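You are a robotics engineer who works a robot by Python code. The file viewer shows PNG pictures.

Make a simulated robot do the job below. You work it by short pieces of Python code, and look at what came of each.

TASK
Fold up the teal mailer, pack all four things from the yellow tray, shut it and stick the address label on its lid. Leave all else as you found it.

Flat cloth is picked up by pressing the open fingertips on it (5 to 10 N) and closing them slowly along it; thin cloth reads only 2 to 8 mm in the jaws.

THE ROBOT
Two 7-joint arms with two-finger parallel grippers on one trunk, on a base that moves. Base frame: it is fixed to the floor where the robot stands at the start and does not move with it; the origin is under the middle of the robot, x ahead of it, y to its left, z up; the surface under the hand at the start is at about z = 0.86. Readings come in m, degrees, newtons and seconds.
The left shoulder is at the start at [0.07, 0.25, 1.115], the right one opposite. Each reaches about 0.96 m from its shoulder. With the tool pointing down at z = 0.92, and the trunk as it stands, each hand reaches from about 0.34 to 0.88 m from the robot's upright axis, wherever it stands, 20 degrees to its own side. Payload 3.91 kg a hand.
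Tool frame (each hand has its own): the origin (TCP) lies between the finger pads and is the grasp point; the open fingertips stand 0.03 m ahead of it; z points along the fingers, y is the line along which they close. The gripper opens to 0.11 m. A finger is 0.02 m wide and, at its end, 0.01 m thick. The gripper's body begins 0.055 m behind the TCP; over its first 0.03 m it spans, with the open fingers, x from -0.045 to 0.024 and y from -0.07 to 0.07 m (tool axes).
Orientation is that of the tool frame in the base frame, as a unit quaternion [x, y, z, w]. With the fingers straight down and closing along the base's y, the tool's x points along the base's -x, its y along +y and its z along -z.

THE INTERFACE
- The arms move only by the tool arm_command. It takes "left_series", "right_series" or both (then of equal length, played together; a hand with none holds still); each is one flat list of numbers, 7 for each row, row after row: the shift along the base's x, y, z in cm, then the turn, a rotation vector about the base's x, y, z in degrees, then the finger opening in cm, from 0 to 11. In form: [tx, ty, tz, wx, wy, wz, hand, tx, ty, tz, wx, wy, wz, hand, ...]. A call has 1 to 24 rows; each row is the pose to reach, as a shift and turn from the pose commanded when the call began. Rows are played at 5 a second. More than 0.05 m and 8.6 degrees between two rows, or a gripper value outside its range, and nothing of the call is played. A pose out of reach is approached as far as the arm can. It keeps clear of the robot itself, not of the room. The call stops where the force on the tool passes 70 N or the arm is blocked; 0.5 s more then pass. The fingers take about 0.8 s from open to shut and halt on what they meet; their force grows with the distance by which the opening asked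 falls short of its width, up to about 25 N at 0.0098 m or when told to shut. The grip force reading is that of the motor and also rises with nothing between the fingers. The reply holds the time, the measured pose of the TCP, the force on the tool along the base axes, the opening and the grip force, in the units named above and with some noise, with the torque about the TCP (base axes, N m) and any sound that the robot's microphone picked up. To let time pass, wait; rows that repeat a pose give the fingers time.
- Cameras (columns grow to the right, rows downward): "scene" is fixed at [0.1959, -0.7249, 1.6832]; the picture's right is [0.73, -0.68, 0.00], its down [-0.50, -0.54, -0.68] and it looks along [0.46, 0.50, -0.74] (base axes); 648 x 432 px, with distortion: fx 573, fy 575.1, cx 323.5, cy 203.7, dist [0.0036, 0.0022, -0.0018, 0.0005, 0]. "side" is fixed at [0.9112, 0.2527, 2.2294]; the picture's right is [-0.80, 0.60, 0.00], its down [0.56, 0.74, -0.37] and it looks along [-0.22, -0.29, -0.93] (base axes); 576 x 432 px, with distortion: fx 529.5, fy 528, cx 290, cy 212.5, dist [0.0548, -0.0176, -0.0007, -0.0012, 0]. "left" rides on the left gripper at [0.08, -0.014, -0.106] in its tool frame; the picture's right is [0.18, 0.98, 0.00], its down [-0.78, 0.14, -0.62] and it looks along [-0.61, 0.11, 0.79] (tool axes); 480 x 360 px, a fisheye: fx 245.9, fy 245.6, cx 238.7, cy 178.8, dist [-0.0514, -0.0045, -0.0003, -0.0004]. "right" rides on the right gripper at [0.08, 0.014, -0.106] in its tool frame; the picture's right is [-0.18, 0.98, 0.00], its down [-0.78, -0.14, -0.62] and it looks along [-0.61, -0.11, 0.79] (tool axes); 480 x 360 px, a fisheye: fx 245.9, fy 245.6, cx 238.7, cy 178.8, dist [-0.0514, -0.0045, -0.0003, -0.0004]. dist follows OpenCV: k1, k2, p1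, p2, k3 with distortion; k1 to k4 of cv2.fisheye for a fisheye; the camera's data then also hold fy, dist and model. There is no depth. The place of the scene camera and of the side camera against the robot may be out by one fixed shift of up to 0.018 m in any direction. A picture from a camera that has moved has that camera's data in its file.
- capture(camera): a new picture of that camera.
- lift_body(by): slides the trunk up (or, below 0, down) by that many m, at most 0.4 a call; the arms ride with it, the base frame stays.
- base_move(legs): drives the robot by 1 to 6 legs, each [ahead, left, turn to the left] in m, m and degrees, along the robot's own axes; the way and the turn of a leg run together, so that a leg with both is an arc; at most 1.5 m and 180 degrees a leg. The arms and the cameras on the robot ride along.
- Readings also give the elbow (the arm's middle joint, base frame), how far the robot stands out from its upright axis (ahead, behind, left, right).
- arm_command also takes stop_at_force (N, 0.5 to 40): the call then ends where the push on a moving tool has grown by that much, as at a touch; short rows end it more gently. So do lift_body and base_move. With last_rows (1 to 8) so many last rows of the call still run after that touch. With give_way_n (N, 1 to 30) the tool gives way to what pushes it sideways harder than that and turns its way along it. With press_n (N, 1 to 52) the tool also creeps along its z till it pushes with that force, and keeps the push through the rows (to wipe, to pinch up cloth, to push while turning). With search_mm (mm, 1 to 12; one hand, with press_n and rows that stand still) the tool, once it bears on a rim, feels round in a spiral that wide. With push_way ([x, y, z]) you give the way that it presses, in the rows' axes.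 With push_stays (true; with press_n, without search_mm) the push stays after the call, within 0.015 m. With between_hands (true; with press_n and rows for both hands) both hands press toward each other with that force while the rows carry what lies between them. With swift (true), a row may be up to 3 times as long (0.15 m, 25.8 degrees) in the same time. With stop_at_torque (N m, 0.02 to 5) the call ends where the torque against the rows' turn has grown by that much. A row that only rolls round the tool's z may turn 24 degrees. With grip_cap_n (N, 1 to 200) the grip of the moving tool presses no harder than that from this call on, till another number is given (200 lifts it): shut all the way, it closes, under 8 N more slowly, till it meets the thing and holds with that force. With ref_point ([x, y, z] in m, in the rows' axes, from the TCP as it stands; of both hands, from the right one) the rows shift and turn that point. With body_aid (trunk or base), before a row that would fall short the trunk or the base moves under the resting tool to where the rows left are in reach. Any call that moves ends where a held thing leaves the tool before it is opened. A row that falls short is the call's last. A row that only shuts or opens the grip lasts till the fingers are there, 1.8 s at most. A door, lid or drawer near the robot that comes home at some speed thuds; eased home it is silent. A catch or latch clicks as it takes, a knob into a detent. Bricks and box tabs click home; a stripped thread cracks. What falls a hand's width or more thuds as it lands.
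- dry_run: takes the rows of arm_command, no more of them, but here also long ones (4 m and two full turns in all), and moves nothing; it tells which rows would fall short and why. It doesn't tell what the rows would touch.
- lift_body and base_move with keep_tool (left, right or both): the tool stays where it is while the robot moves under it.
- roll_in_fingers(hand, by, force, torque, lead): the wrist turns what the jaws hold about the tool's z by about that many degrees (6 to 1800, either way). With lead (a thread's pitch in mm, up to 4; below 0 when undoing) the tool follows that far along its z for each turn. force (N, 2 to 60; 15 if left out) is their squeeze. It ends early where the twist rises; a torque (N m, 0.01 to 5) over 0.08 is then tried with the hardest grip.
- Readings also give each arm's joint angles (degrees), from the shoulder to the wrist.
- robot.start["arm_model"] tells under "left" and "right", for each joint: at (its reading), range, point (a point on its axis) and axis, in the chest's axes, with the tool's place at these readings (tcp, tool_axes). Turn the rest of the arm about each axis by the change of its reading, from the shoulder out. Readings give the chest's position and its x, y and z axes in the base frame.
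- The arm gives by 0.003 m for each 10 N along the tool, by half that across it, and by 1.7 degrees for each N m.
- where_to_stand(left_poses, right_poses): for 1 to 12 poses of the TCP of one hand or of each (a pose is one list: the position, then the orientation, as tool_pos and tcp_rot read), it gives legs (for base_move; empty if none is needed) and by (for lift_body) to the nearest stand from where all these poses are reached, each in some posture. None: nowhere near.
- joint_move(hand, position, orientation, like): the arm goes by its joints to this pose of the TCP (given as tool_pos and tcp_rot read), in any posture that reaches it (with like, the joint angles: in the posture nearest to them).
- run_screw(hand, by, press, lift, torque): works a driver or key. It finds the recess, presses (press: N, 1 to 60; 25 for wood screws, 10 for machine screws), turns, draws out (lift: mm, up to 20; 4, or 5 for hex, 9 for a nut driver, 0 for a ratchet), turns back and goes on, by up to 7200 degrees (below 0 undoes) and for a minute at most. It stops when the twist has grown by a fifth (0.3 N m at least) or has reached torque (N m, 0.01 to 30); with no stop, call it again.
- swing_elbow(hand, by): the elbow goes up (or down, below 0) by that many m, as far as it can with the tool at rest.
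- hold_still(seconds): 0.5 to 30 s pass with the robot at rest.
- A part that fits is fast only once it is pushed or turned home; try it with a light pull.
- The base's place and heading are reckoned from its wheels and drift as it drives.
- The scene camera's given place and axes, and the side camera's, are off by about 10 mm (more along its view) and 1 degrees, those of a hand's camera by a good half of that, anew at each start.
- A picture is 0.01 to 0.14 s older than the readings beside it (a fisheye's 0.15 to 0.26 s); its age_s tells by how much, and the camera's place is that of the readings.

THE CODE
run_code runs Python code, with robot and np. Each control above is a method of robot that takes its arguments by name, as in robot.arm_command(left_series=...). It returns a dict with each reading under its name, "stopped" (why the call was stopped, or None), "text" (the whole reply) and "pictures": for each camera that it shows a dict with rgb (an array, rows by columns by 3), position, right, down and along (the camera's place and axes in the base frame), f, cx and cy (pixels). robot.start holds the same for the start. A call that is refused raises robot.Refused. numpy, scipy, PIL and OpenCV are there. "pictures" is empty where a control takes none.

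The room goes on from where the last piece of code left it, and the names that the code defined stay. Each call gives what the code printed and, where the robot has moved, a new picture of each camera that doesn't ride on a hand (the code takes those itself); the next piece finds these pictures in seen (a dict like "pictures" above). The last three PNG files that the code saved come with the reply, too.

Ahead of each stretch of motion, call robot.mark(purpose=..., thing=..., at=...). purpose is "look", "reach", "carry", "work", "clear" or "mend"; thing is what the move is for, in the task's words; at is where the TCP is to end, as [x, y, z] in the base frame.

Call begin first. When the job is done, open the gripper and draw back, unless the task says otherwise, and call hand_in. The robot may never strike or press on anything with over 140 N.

Request:
begin()

```text
The code runs in /workdir/runs/start0.
t: 0.0
left_tool_pos: [0.5603, 0.0468, 1.176]
left_tcp_rot: [0.0, 1.0, 0.001, -0.001]
left_force: [-1.0, -0.1, 0.4]
left_wrist_torque: [0.0, 0.04, 0.0]
left_width: 0.1101
left_gripper_force: 0.0
left_joint angles: [102.5, 19.0, -68.7, 88.0, -78.1, 115.2, -106.2]
left_elbow: [0.4423, 0.3651, 1.2055]
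right_tool_pos: [0.4355, -0.3805, 1.0929]
right_tcp_rot: [0.001, 1.0, 0.001, -0.001]
right_force: [-0.1, 0.7, -0.3]
right_wrist_torque: [0.0, 0.04, 0.02]
right_width: 0.1101
right_gripper_force: 0.0
right_joint angles: [89.2, 72.4, -59.8, 120.2, -74.6, 115.2, -128.9]
right_elbow: [0.2087, -0.625, 1.1213]
trunk travel left (down, up): [-0.55, 0.39]
robot x, y, heading: [0.0008, 0.0024, -0.2]
stands out: [0.609, 0.29, 0.441, 0.707]
chest position: [0.0046, -0.0013, 1.1131]
chest axes: [[1.0, 0.0, -0.0036], [0.0, 1.0, 0.0013], [0.0036, -0.0013, 1.0]]
at 0 s; pictures: scene, side
```

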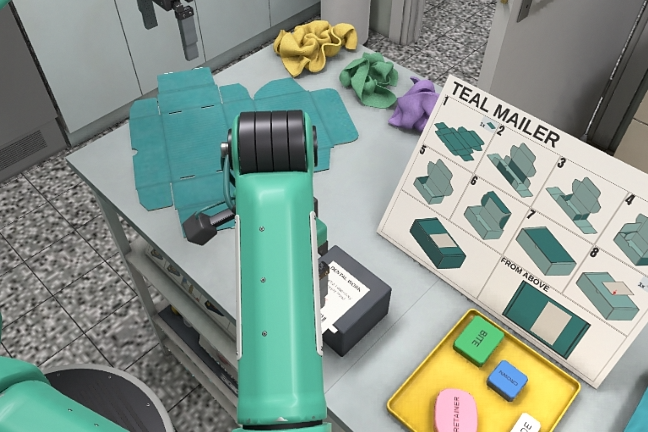

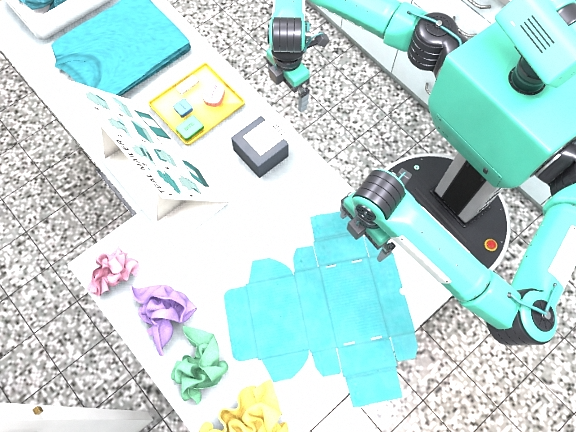

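```python
import numpy as np, cv2
from PIL import Image
print(robot.start.keys())
for k,v in robot.start.items():
    if k not in('pictures','text'): print(k, v)
P={}
for c in ['scene','side','left','right']:
    r=robot.capture(camera=c)
    P[c]=r['pictures'][c]
    print({k:v for k,v in P[c].items() if k!='rgb'})
def save(img,name,s=1,crop=None):
    if crop is not None:
        x0,y0,x1,y1=crop; img=img[y0:y1,x0:x1]
    im=Image.fromarray(np.ascontiguousarray(img))
    if s!=1: im=im.resize((int(im.width*s),int(im.height*s)),Image.LANCZOS)
    im.save(name)
save(P['left']['rgb'],'l.png',2)
save(P['right']['rgb'],'r.png',2)
save(P['scene']['rgb'],'g.png',4,(370,60,648,400))
```

```text
dict_keys(['stopped', 'text', 't', 'left_tool_pos', 'left_tcp_rot', 'left_force', 'left_wrist_torque', 'left_width', 'left_gripper_force', 'left_joint angles', 'left_elbow', 'right_tool_pos', 'right_tcp_rot', 'right_force', 'right_wrist_torque', 'right_width', 'right_gripper_force', 'right_joint angles', 'right_elbow', 'trunk travel left (down, up)', 'robot x, y, heading', 'stands out', 'chest position', 'chest axes', 'pictures', 'arm_model'])
stopped None
t 0.0
left_tool_pos [0.5603, 0.0468, 1.176]
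left_tcp_rot [0.0, 1.0, 0.001, -0.001]
left_force [-1.0, -0.1, 0.4]
left_wrist_torque [0.0, 0.04, 0.0]
left_width 0.1101
left_gripper_force 0.0
left_joint angles [102.5, 19.0, -68.7, 88.0, -78.1, 115.2, -106.2]
left_elbow [0.4423, 0.3651, 1.2055]
right_tool_pos [0.4355, -0.3805, 1.0929]
right_tcp_rot [0.001, 1.0, 0.001, -0.001]
right_force [-0.1, 0.7, -0.3]
right_wrist_torque [0.0, 0.04, 0.02]
right_width 0.1101
right_gripper_force 0.0
right_joint angles [89.2, 72.4, -59.8, 120.2, -74.6, 115.2, -128.9]
right_elbow [0.2087, -0.625, 1.1213]
trunk travel left (down, up) [-0.55, 0.39]
robot x, y, heading [0.0008, 0.0024, -0.2]
stands out [0.609, 0.29, 0.441, 0.707]
chest position [0.0046, -0.0013, 1.1131]
chest axes [[1.0, 0.0, -0.0036], [0.0, 1.0, 0.0013], [0.0036, -0.0013, 1.0]]
arm_model {'left': {'at': [102.5, 19.04, -68.74, 87.98, -78.05, 115.21, -106.18], 'range': [[-66.0, 170.0], [-23.0, 147.0], [-147.0, 147.0], [2.0, 144.0], [-164.0, 164.0], [-115.0, 115.0], [-172.0, 172.0]], 'point': [[0.066, 0.1759, 0.0003], [0.066, 0.2515, 0.0002], [0.1766, 0.2906, 0.0252], [0.4391, 0.3644, 0.0917], [0.4869, 0.2688, 0.1463], [0.5496, 0.0503, 0.2542], [0.55, 0.0502, 0.1992]], 'axis': [[0.0, -1.0, 0.0013], [-0.22, 0.0013, 0.9755], [-0.9221, -0.3265, -0.2075], [0.3204, -0.344, -0.8826], [-0.2492, 0.8683, -0.4289], [0.9604, 0.2784, 0.0057], [-0.0064, 0.0016, 1.0]], 'slides': [False, False, False, False, False, False, False], 'tcp': [0.5508, 0.05, 0.0642], 'tool_axes': [[-1.0, 0.0002, -0.0064], [0.0002, 1.0, -0.0016], [0.0064, -0.0016, -1.0]]}, 'right': {'at': [89.2, 72.38, -59.82, 120.15, -74.56, 115.2, -128.85], 'range': [[-66.0, 170.0], [-23.0, 147.0], [-147.0, 147.0], [2.0, 144.0], [-164.0, 164.0], [-115.0, 115.0], [-172.0, 172.0]], 'point': [[0.066, -0.1729, 0.0008], [0.066, -0.2485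, 0.0009], [0.1023, -0.3629, 0.0007], [0.2036, -0.6245, 0.01], [0.284, -0.5549, 0.0656], [0.4261, -0.3774, 0.1733], [0.4265, -0.3775, 0.1183]], 'axis': [[0.0, -1.0, 0.0013], [-0.0103, -0.0013, -0.9999], [0.3026, -0.9531, -0.0019], [-0.4703, -0.151, 0.8695], [0.5648, 0.7055, 0.428], [-0.7788, 0.6272, -0.006], [0.0063, -0.0018, -1.0]], 'slides': [False, False, False, False, False, False, False], 'tcp': [0.4273, -0.3777, -0.0167], 'tool_axes': [[-1.0, -0.0001, -0.0063], [-0.0001, 1.0, -0.0018], [0.0063, -0.0018, -1.0]]}}
{'position': array([ 0.1959, -0.7249,  1.6832]), 'right': array([ 0.7336, -0.6796,  0.    ]), 'down': array([-0.5014, -0.5412, -0.675 ]), 'along': array([ 0.4588,  0.4952, -0.7378]), 'f': 573.0, 'cx': 323.5, 'cy': 203.7, 'fy': 575.1, 'dist': array([ 0.0036,  0.0022, -0.0018,  0.0005,  0.    ]), 'model': 'radial', 'age_s': 0.049}
{'position': array([0.9112, 0.2527, 2.2294]), 'right': array([-0.7987,  0.6018,  0.    ]), 'down': array([ 0.5596,  0.7426, -0.368 ]), 'along': array([-0.2214, -0.2939, -0.9298]), 'f': 529.5, 'cx': 290.0, 'cy': 212.5, 'fy': 528.0, 'dist': array([ 0.0548, -0.0176, -0.0007, -0.0012,  0.    ]), 'model': 'radial', 'age_s': 0.046}
{'position': array([0.4797, 0.0305, 1.2816]), 'right': array([-0.1797,  0.9837,  0.0014]), 'down': array([0.776 , 0.1409, 0.6147]), 'along': array([ 0.6046,  0.1115, -0.7887]), 'f': 245.9, 'cx': 238.7, 'cy': 178.8, 'fy': 245.6, 'dist': array([-0.0514, -0.0045, -0.0003, -0.0004]), 'model': 'fisheye', 'age_s': 0.193}
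{'position': array([ 0.3551, -0.3667,  1.1993]), 'right': array([0.1773, 0.9841, 0.0019]), 'down': array([ 0.7751, -0.1408,  0.6158]), 'along': array([ 0.6064, -0.1077, -0.7879]), 'f': 245.9, 'cx': 238.7, 'cy': 178.8, 'fy': 245.6, 'dist': array([-0.0514, -0.0045, -0.0003, -0.0004]), 'model': 'fisheye', 'age_s': 0.217}
at 0 s; pictures: l.png, r.png, g.png
```

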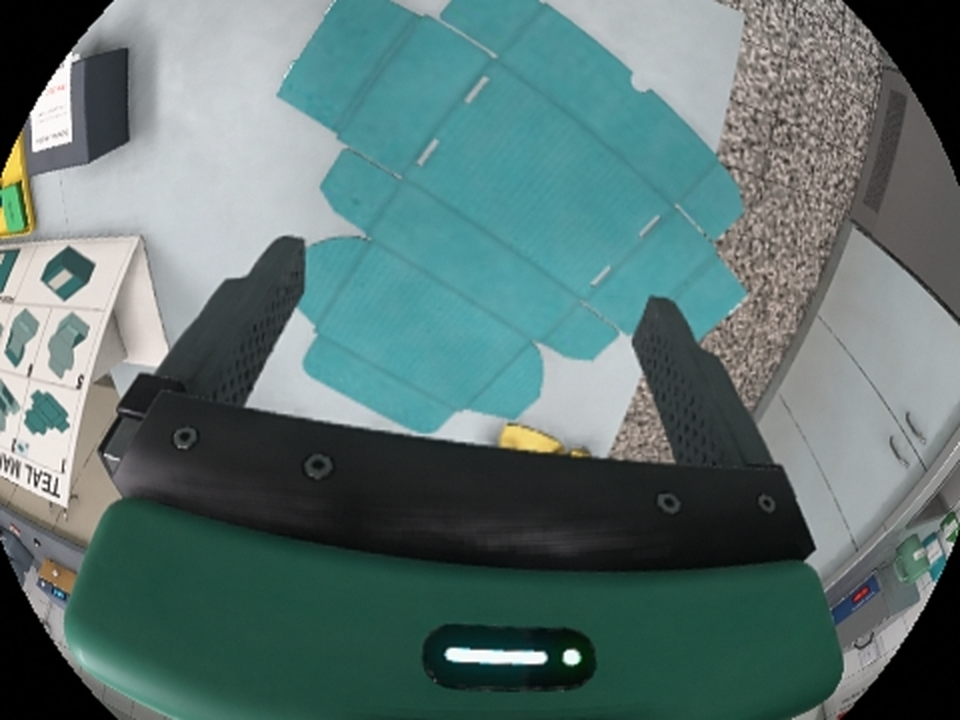

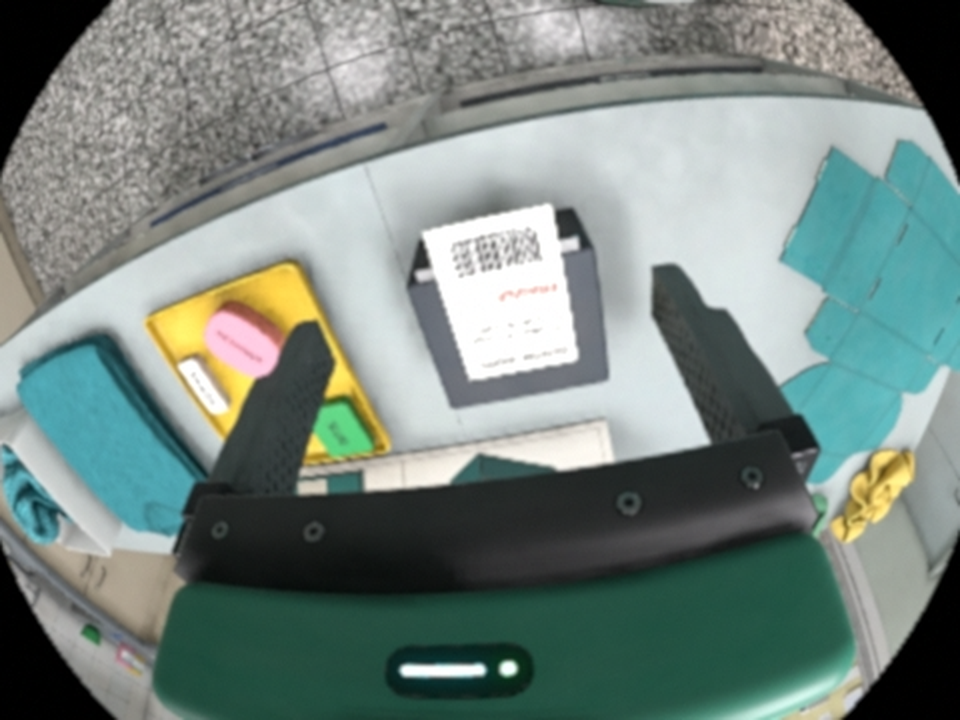

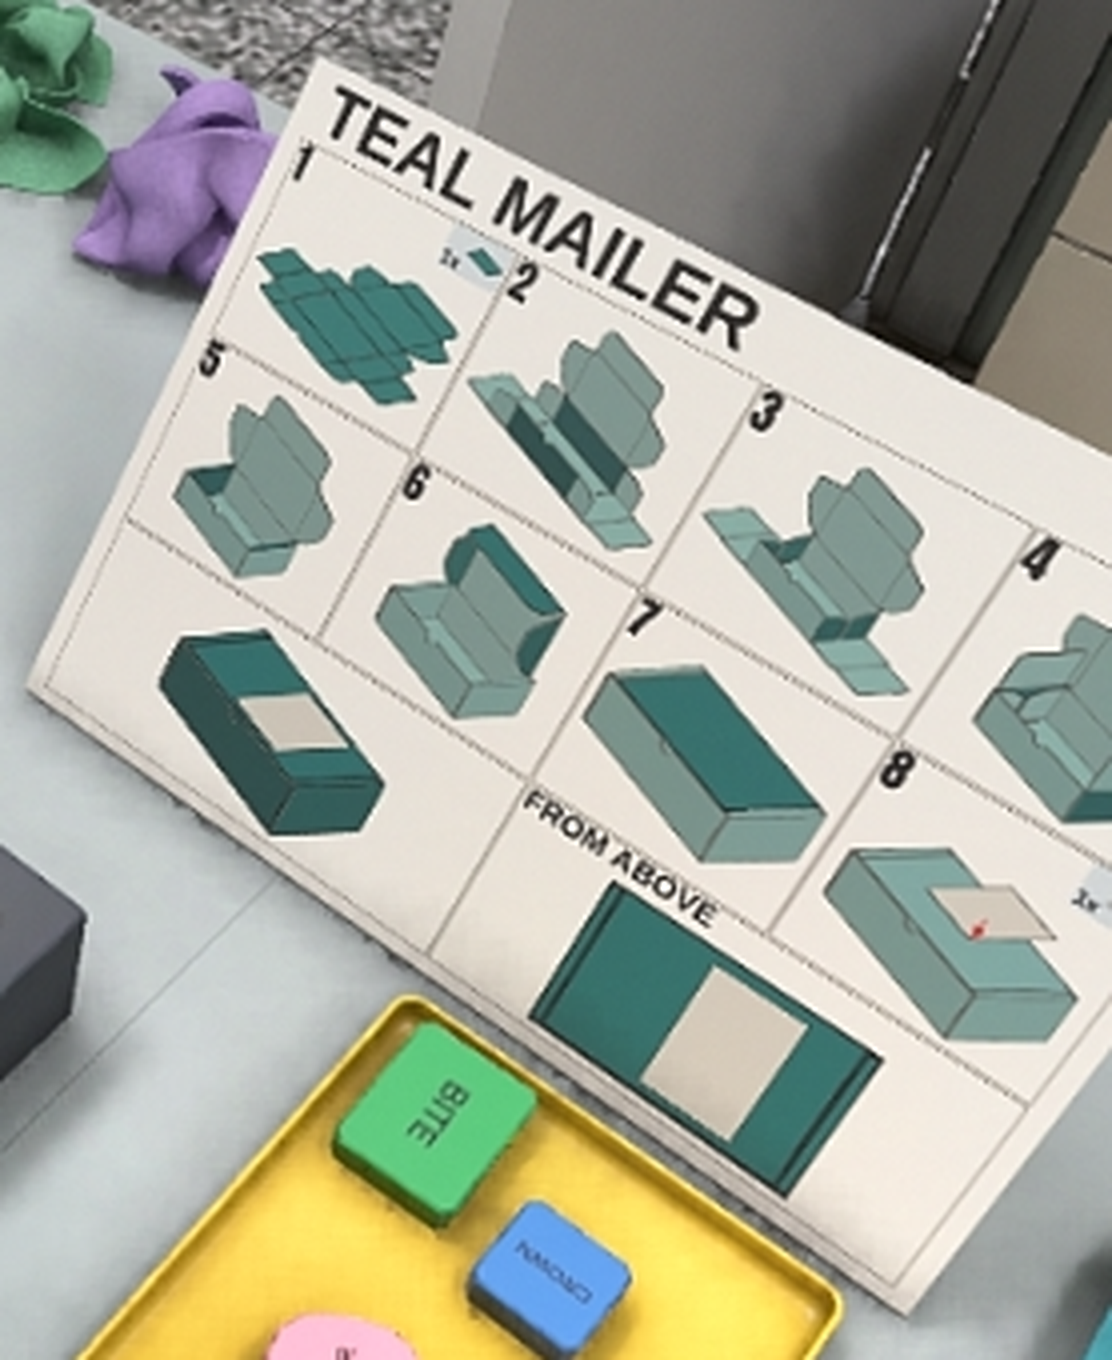

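```python
from scipy.spatial.transform import Rotation as Rot
from PIL import ImageDraw
def proj(cam,pts):
    pts=np.asarray(pts,float); sh=pts.shape[:-1]; p=pts.reshape(-1,3)-cam['position']
    x=p@cam['right']; y=p@cam['down']; z=p@cam['along']
    d=cam['dist']
    if cam['model']=='fisheye':
        r=np.hypot(x,y); th=np.arctan2(r,z)
        thd=th*(1+d[0]*th**2+d[1]*th**4+d[2]*th**6+d[3]*th**8)
        s=thd/np.maximum(r,1e-9); u=x*s; v=y*s
        bad=th>1.5
    else:
        a=x/z;b=y/z;r2=a*a+b*b
        k=1+d[0]*r2+d[1]*r2**2+d[4]*r2**3
        u=a*k+2*d[2]*a*b+d[3]*(r2+2*a*a); v=b*k+d[2]*(r2+2*b*b)+2*d[3]*a*b
        bad=z<=0
    uv=np.stack([cam['f']*u+cam['cx'],cam['fy']*v+cam['cy']],-1)
    uv[bad]=-1000
    return uv.reshape(sh+(2,))
def ray(cam,uv):
    uv=np.asarray(uv,float).reshape(-1,2)
    K=np.array([[cam['f'],0,cam['cx']],[0,cam['fy'],cam['cy']],[0,0,1]])
    if cam['model']=='fisheye':
        d=cam['dist']
        a=(uv[:,0]-cam['cx'])/cam['f']; b=(uv[:,1]-cam['cy'])/cam['fy']
        thd=np.hypot(a,b); th=thd.copy()
        for i in range(20):
            f=th*(1+d[0]*th**2+d[1]*th**4+d[2]*th**6+d[3]*th**8)-thd
            df=1+3*d[0]*th**2+5*d[1]*th**4+7*d[2]*th**6+9*d[3]*th**8
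            th-=f/df
        s=np.sin(th)/np.maximum(thd,1e-9)
        v=np.stack([a*s,b*s,np.cos(th)],-1)
    else:
        n=cv2.undistortPoints(uv.reshape(-1,1,2),K,np.asarray(cam['dist'],float)).reshape(-1,2)
        v=np.c_[n,np.ones(len(n))]
    w=v@np.stack([cam['right'],cam['down'],cam['along']])
    return w/np.linalg.norm(w,axis=1,keepdims=True)
def onz(cam,uv,z):
    w=ray(cam,uv); t=(z-cam['position'][2])/w[:,2]
    return cam['position']+w*t[:,None]
def tri(obs):
    A=np.zeros((3,3));b=np.zeros(3)
    for cam,uv in obs:
        w=ray(cam,uv)[0]; M=np.eye(3)-np.outer(w,w); A+=M; b+=M@cam['position']
    p=np.linalg.solve(A,b)
    res=[np.linalg.norm(np.cross(p-cam['position'],ray(cam,uv)[0])) for cam,uv in obs]
    return p,res
def top(cam,xr,yr,z,res=0.0005,grid=0.05,name=None):
    # image up = +x, image left = +y
    xs=np.arange(xr[1],xr[0],-res); ys=np.arange(yr[1],yr[0],-res)
    X,Y=np.meshgrid(xs,ys,indexing='ij')
    uv=proj(cam,np.stack([X,Y,np.full_like(X,z)],-1)).astype(np.float32)
    img=cv2.remap(cam['rgb'],uv[...,0],uv[...,1],cv2.INTER_CUBIC)
    im=Image.fromarray(img); dr=ImageDraw.Draw(im)
    if grid:
        for x in np.arange(np.ceil(xr[0]/grid)*grid,xr[1],grid):
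            r=(xr[1]-x)/res; dr.line([(0,r),(12,r)],fill=(255,0,0)); dr.text((14,r-5),'%.2f'%x,fill=(255,0,0))
            for y in np.arange(np.ceil(yr[0]/grid)*grid,yr[1],grid):
                c=(yr[1]-y)/res; dr.line([(c-3,r),(c+3,r)],fill=(255,0,0)); dr.line([(c,r-3),(c,r+3)],fill=(255,0,0))
        for y in np.arange(np.ceil(yr[0]/grid)*grid,yr[1],grid):
            c=(yr[1]-y)/res; dr.text((c-10,2),'%.2f'%y,fill=(255,0,0))
    if name: im.save(name)
    return im
def cap(c,n=1):
    ps=[robot.capture(camera=c)['pictures'][c] for i in range(n)]
    p=dict(ps[-1])
    p['rgb']=np.mean([q['rgb'].astype(float) for q in ps],0).round().astype(np.uint8)
    for k in ['position','right','down','along']:
        p[k]=np.mean([q[k] for q in ps],0)
    return p
P0={c:cap(c,6) for c in ['scene','side','left','right']}
top(P0['left'],(0.35,0.9),(-0.2,0.42),0.86,name='a.png')
top(P0['side'],(0.35,0.9),(-0.2,0.42),0.86,name='b.png')
top(P0['scene'],(0.35,0.9),(-0.2,0.42),0.86,name='c.png')
print(robot.capture(camera='side')['text'])
```

```text
taken
at 0 s; pictures: a.png, b.png, c.png
```

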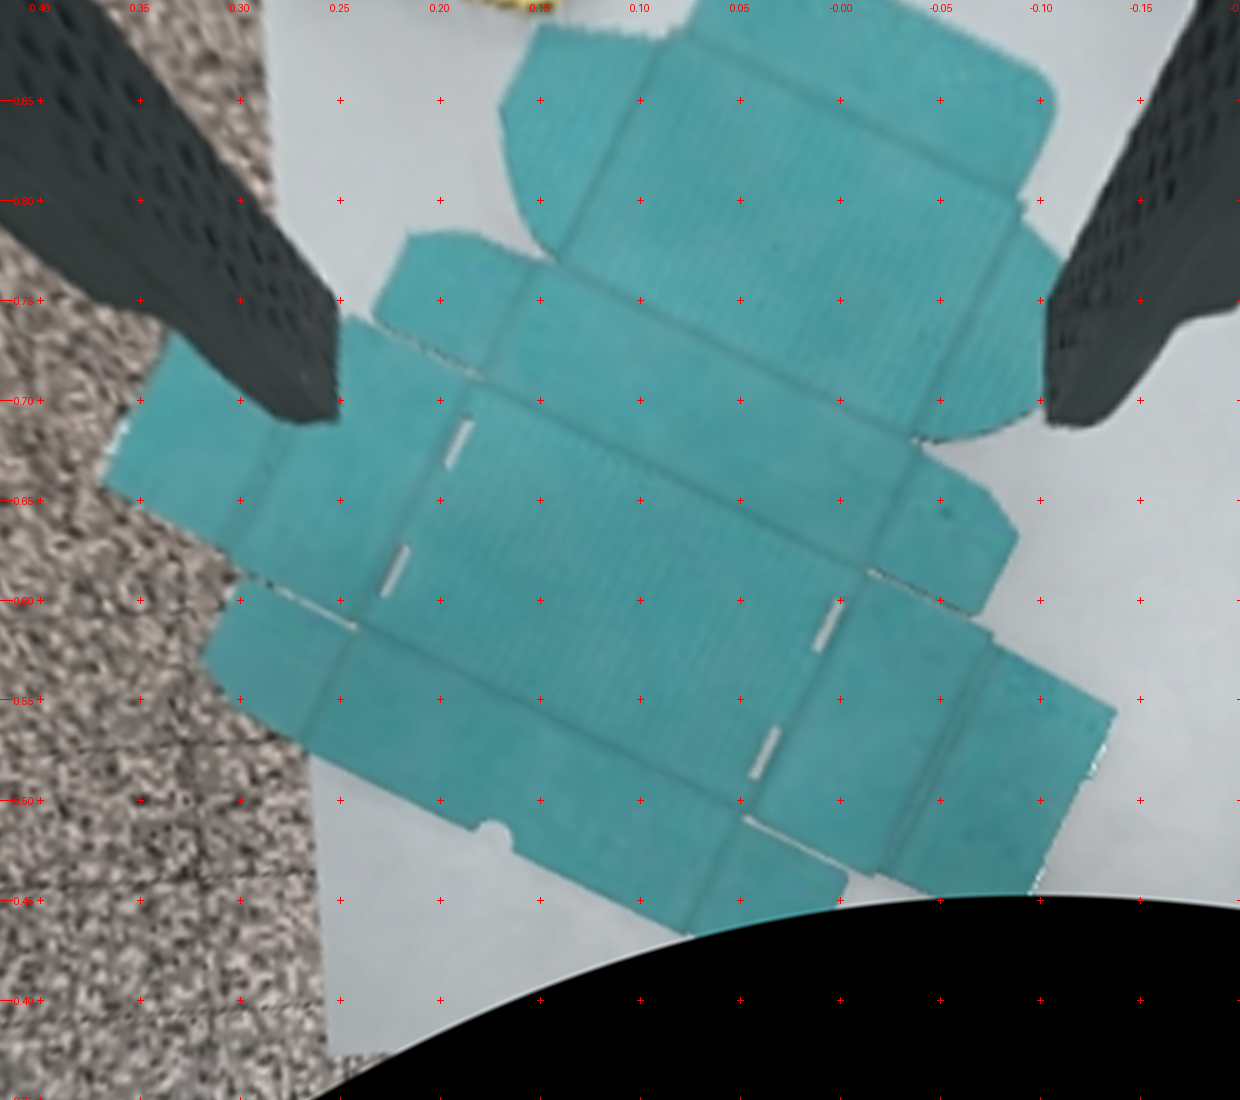

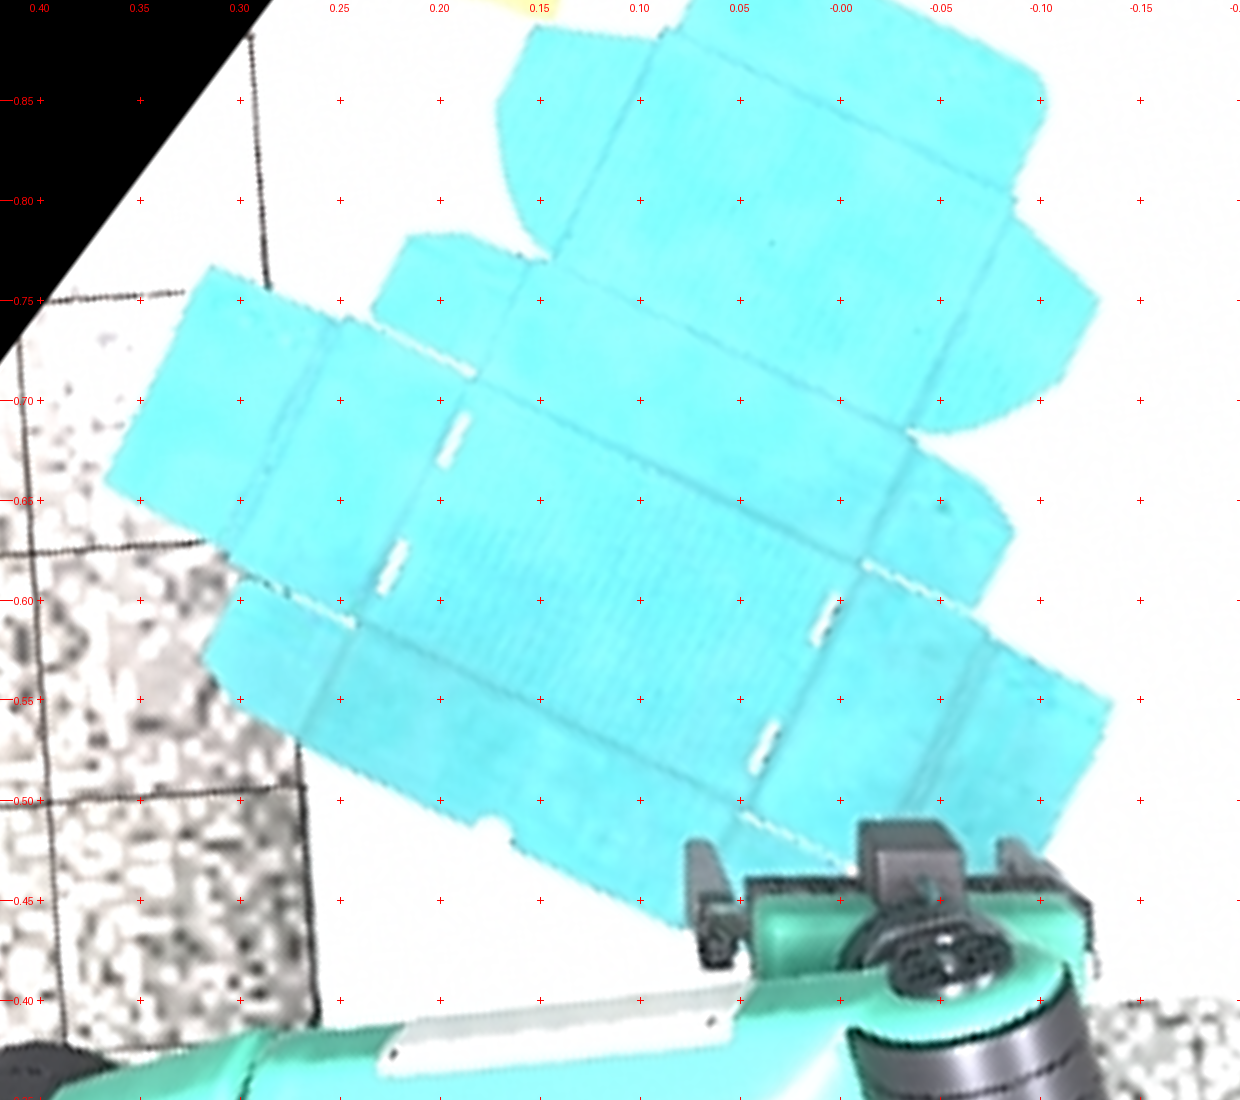

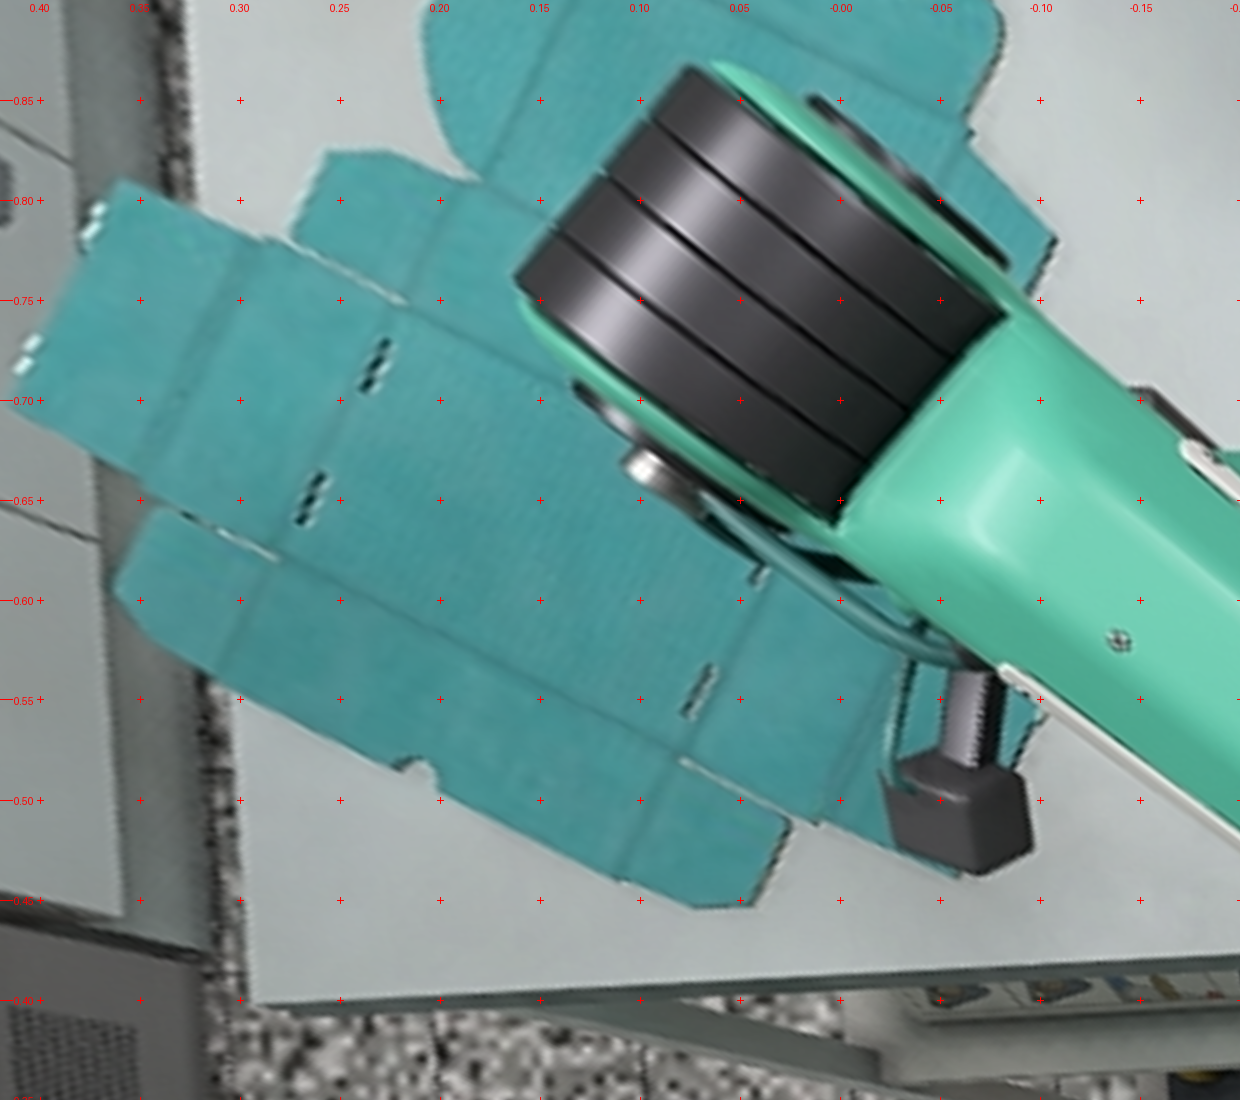

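```python
sc=cap('scene',12)
src=np.float32([[370+318/4,60+60/4],[370+27/4,60+690/4],[370+905/4,60+1315/4]])
# homography from the board's grid
def g(x,y): return [370+x/4-0.375,60+y/4-0.375]
src=np.float32([g(303,140),g(45,685),g(897,1287),g(1033,530)])
dst=np.float32([[50,100],[50,1090],[1650,1090],[1250,100]])
H=cv2.getPerspectiveTransform(src,dst)
w=cv2.warpPerspective(sc['rgb'],H,(1700,1150),flags=cv2.INTER_LANCZOS4)
save(w,'a.png')
top(P0['side'],(0.25,1.15),(-0.95,0.45),0.86,res=0.001,name='b.png')
top(P0['right'],(0.3,0.8),(-0.85,-0.2),0.86,name='c.png')
```

```text
at 0 s; pictures: a.png, b.png, c.png
```

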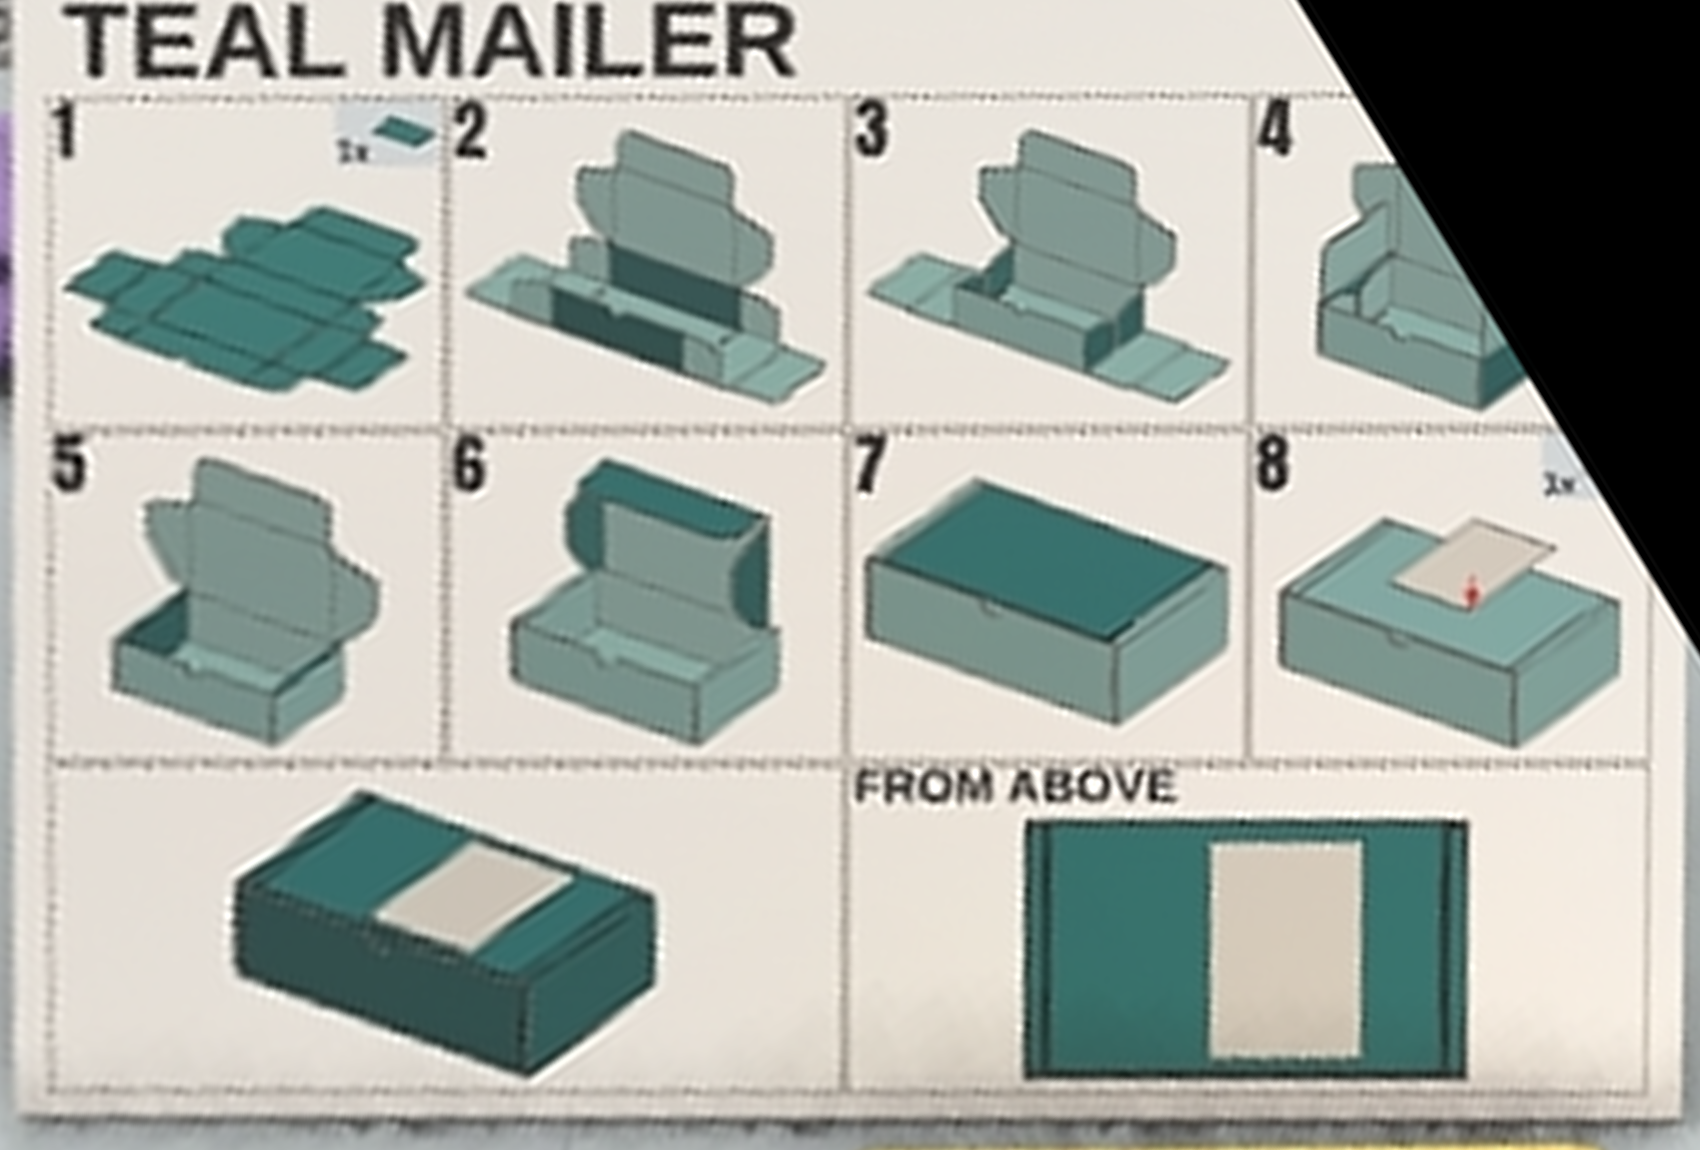

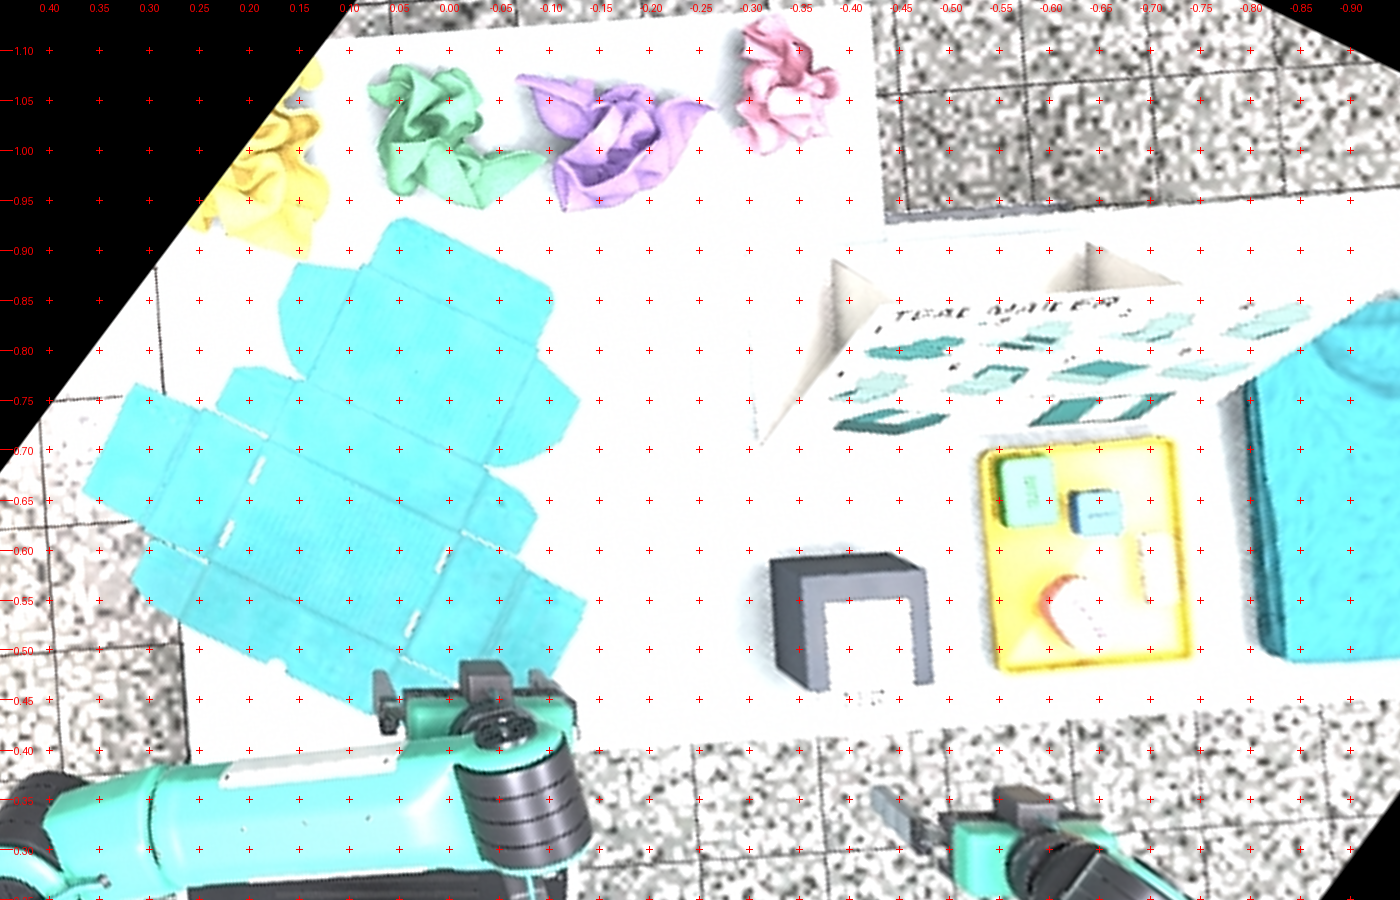

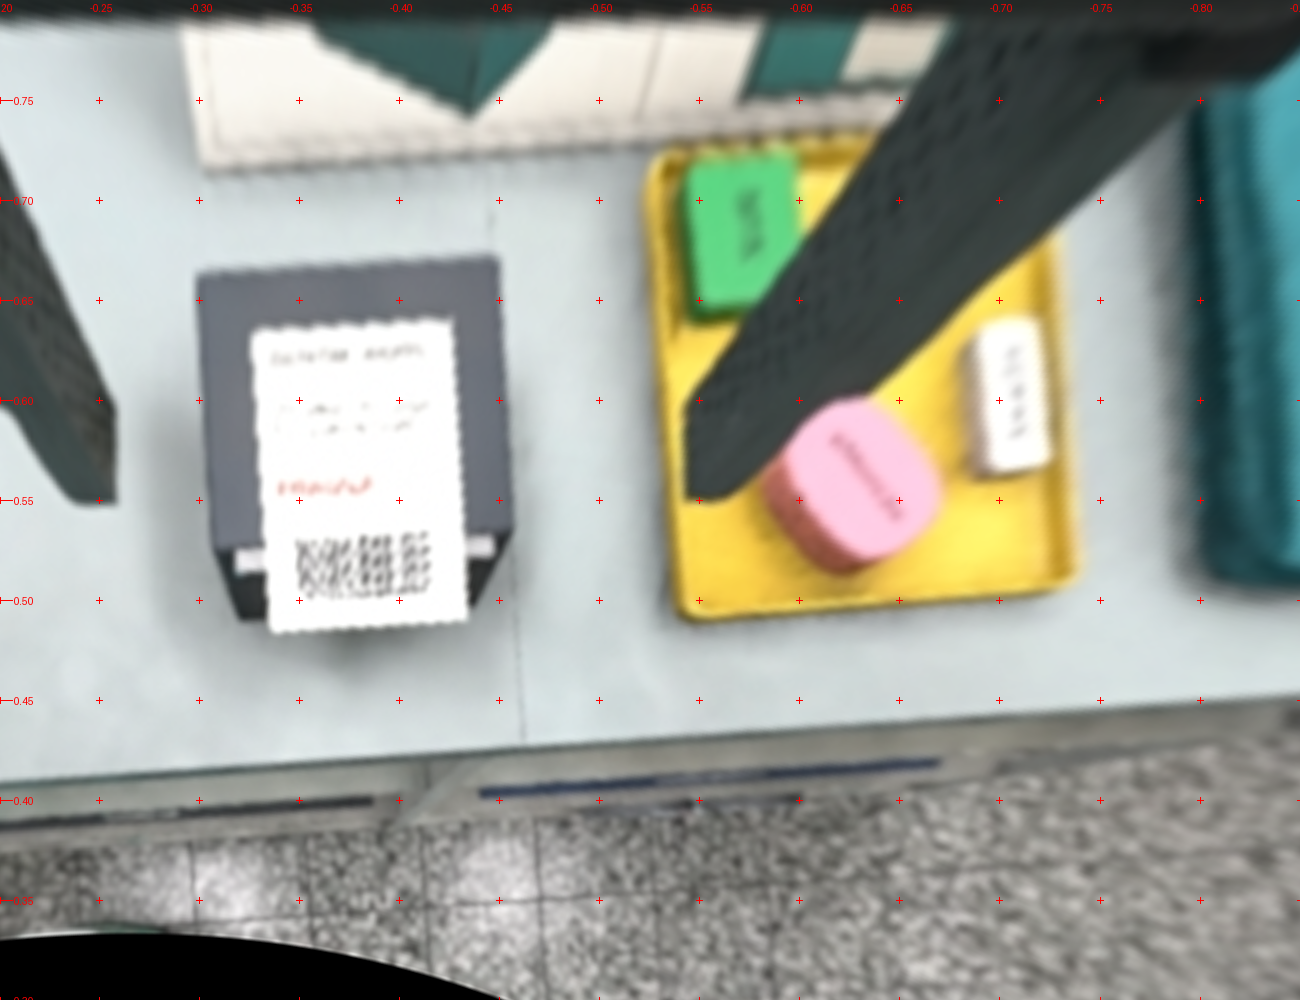

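```python
def boxframe(cx,cy,ang,z=0.86):
    a=np.radians(ang)
    return dict(o=np.array([cx,cy,z]),v=np.array([np.cos(a),np.sin(a),0]),u=np.array([-np.sin(a),np.cos(a),0]),ang=ang)
def B2W(B,u,v,h=0):
    u,v,h=np.broadcast_arrays(np.asarray(u,float),np.asarray(v,float),np.asarray(h,float))
    return B['o']+u[...,None]*B['u']+v[...,None]*B['v']+h[...,None]*np.array([0,0,1.])
def W2B(B,p):
    d=np.asarray(p)-B['o']; return np.stack([d@B['u'],d@B['v'],d[...,2]],-1)
def topB(cam,B,ur,vr,h=0,res=0.0004,grid=0.02,name=None,gain=None):
    vs=np.arange(vr[1],vr[0],-res); us=np.arange(ur[1],ur[0],-res)
    V,U=np.meshgrid(vs,us,indexing='ij')
    uv=proj(cam,B2W(B,U,V,h)).astype(np.float32)
    img=cv2.remap(cam['rgb'],uv[...,0],uv[...,1],cv2.INTER_CUBIC)
    if gain: img=np.clip((img.astype(float)-gain[0])*gain[1],0,255).astype(np.uint8)
    im=Image.fromarray(img); dr=ImageDraw.Draw(im)
    if grid:
        for x in np.arange(np.ceil(vr[0]/grid)*grid,vr[1],grid):
            r=(vr[1]-x)/res; dr.text((2,r-5),'%d'%round(x*1000),fill=(255,0,0))
            for y in np.arange(np.ceil(ur[0]/grid)*grid,ur[1],grid):
                c=(ur[1]-y)/res; dr.line([(c-2,r),(c+2,r)],fill=(255,0,0)); dr.line([(c,r-2),(c,r+2)],fill=(255,0,0))
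        for y in np.arange(np.ceil(ur[0]/grid)*grid,ur[1],grid):
            c=(ur[1]-y)/res; dr.text((c-8,2),'%d'%round(y*1000),fill=(255,0,0))
    if name: im.save(name)
    return im
B=boxframe(0.6007,0.1123,-26.2,0.862)
topB(P0['left'],B,(-0.28,0.28),(-0.16,0.36),name='a.png',gain=(40,1.6))
topB(P0['side'],B,(-0.28,0.28),(-0.16,0.36),name='b.png')
save(P0['side']['rgb'],'c.png',2.5)
```

```text
at 0 s; pictures: a.png, b.png, c.png
```

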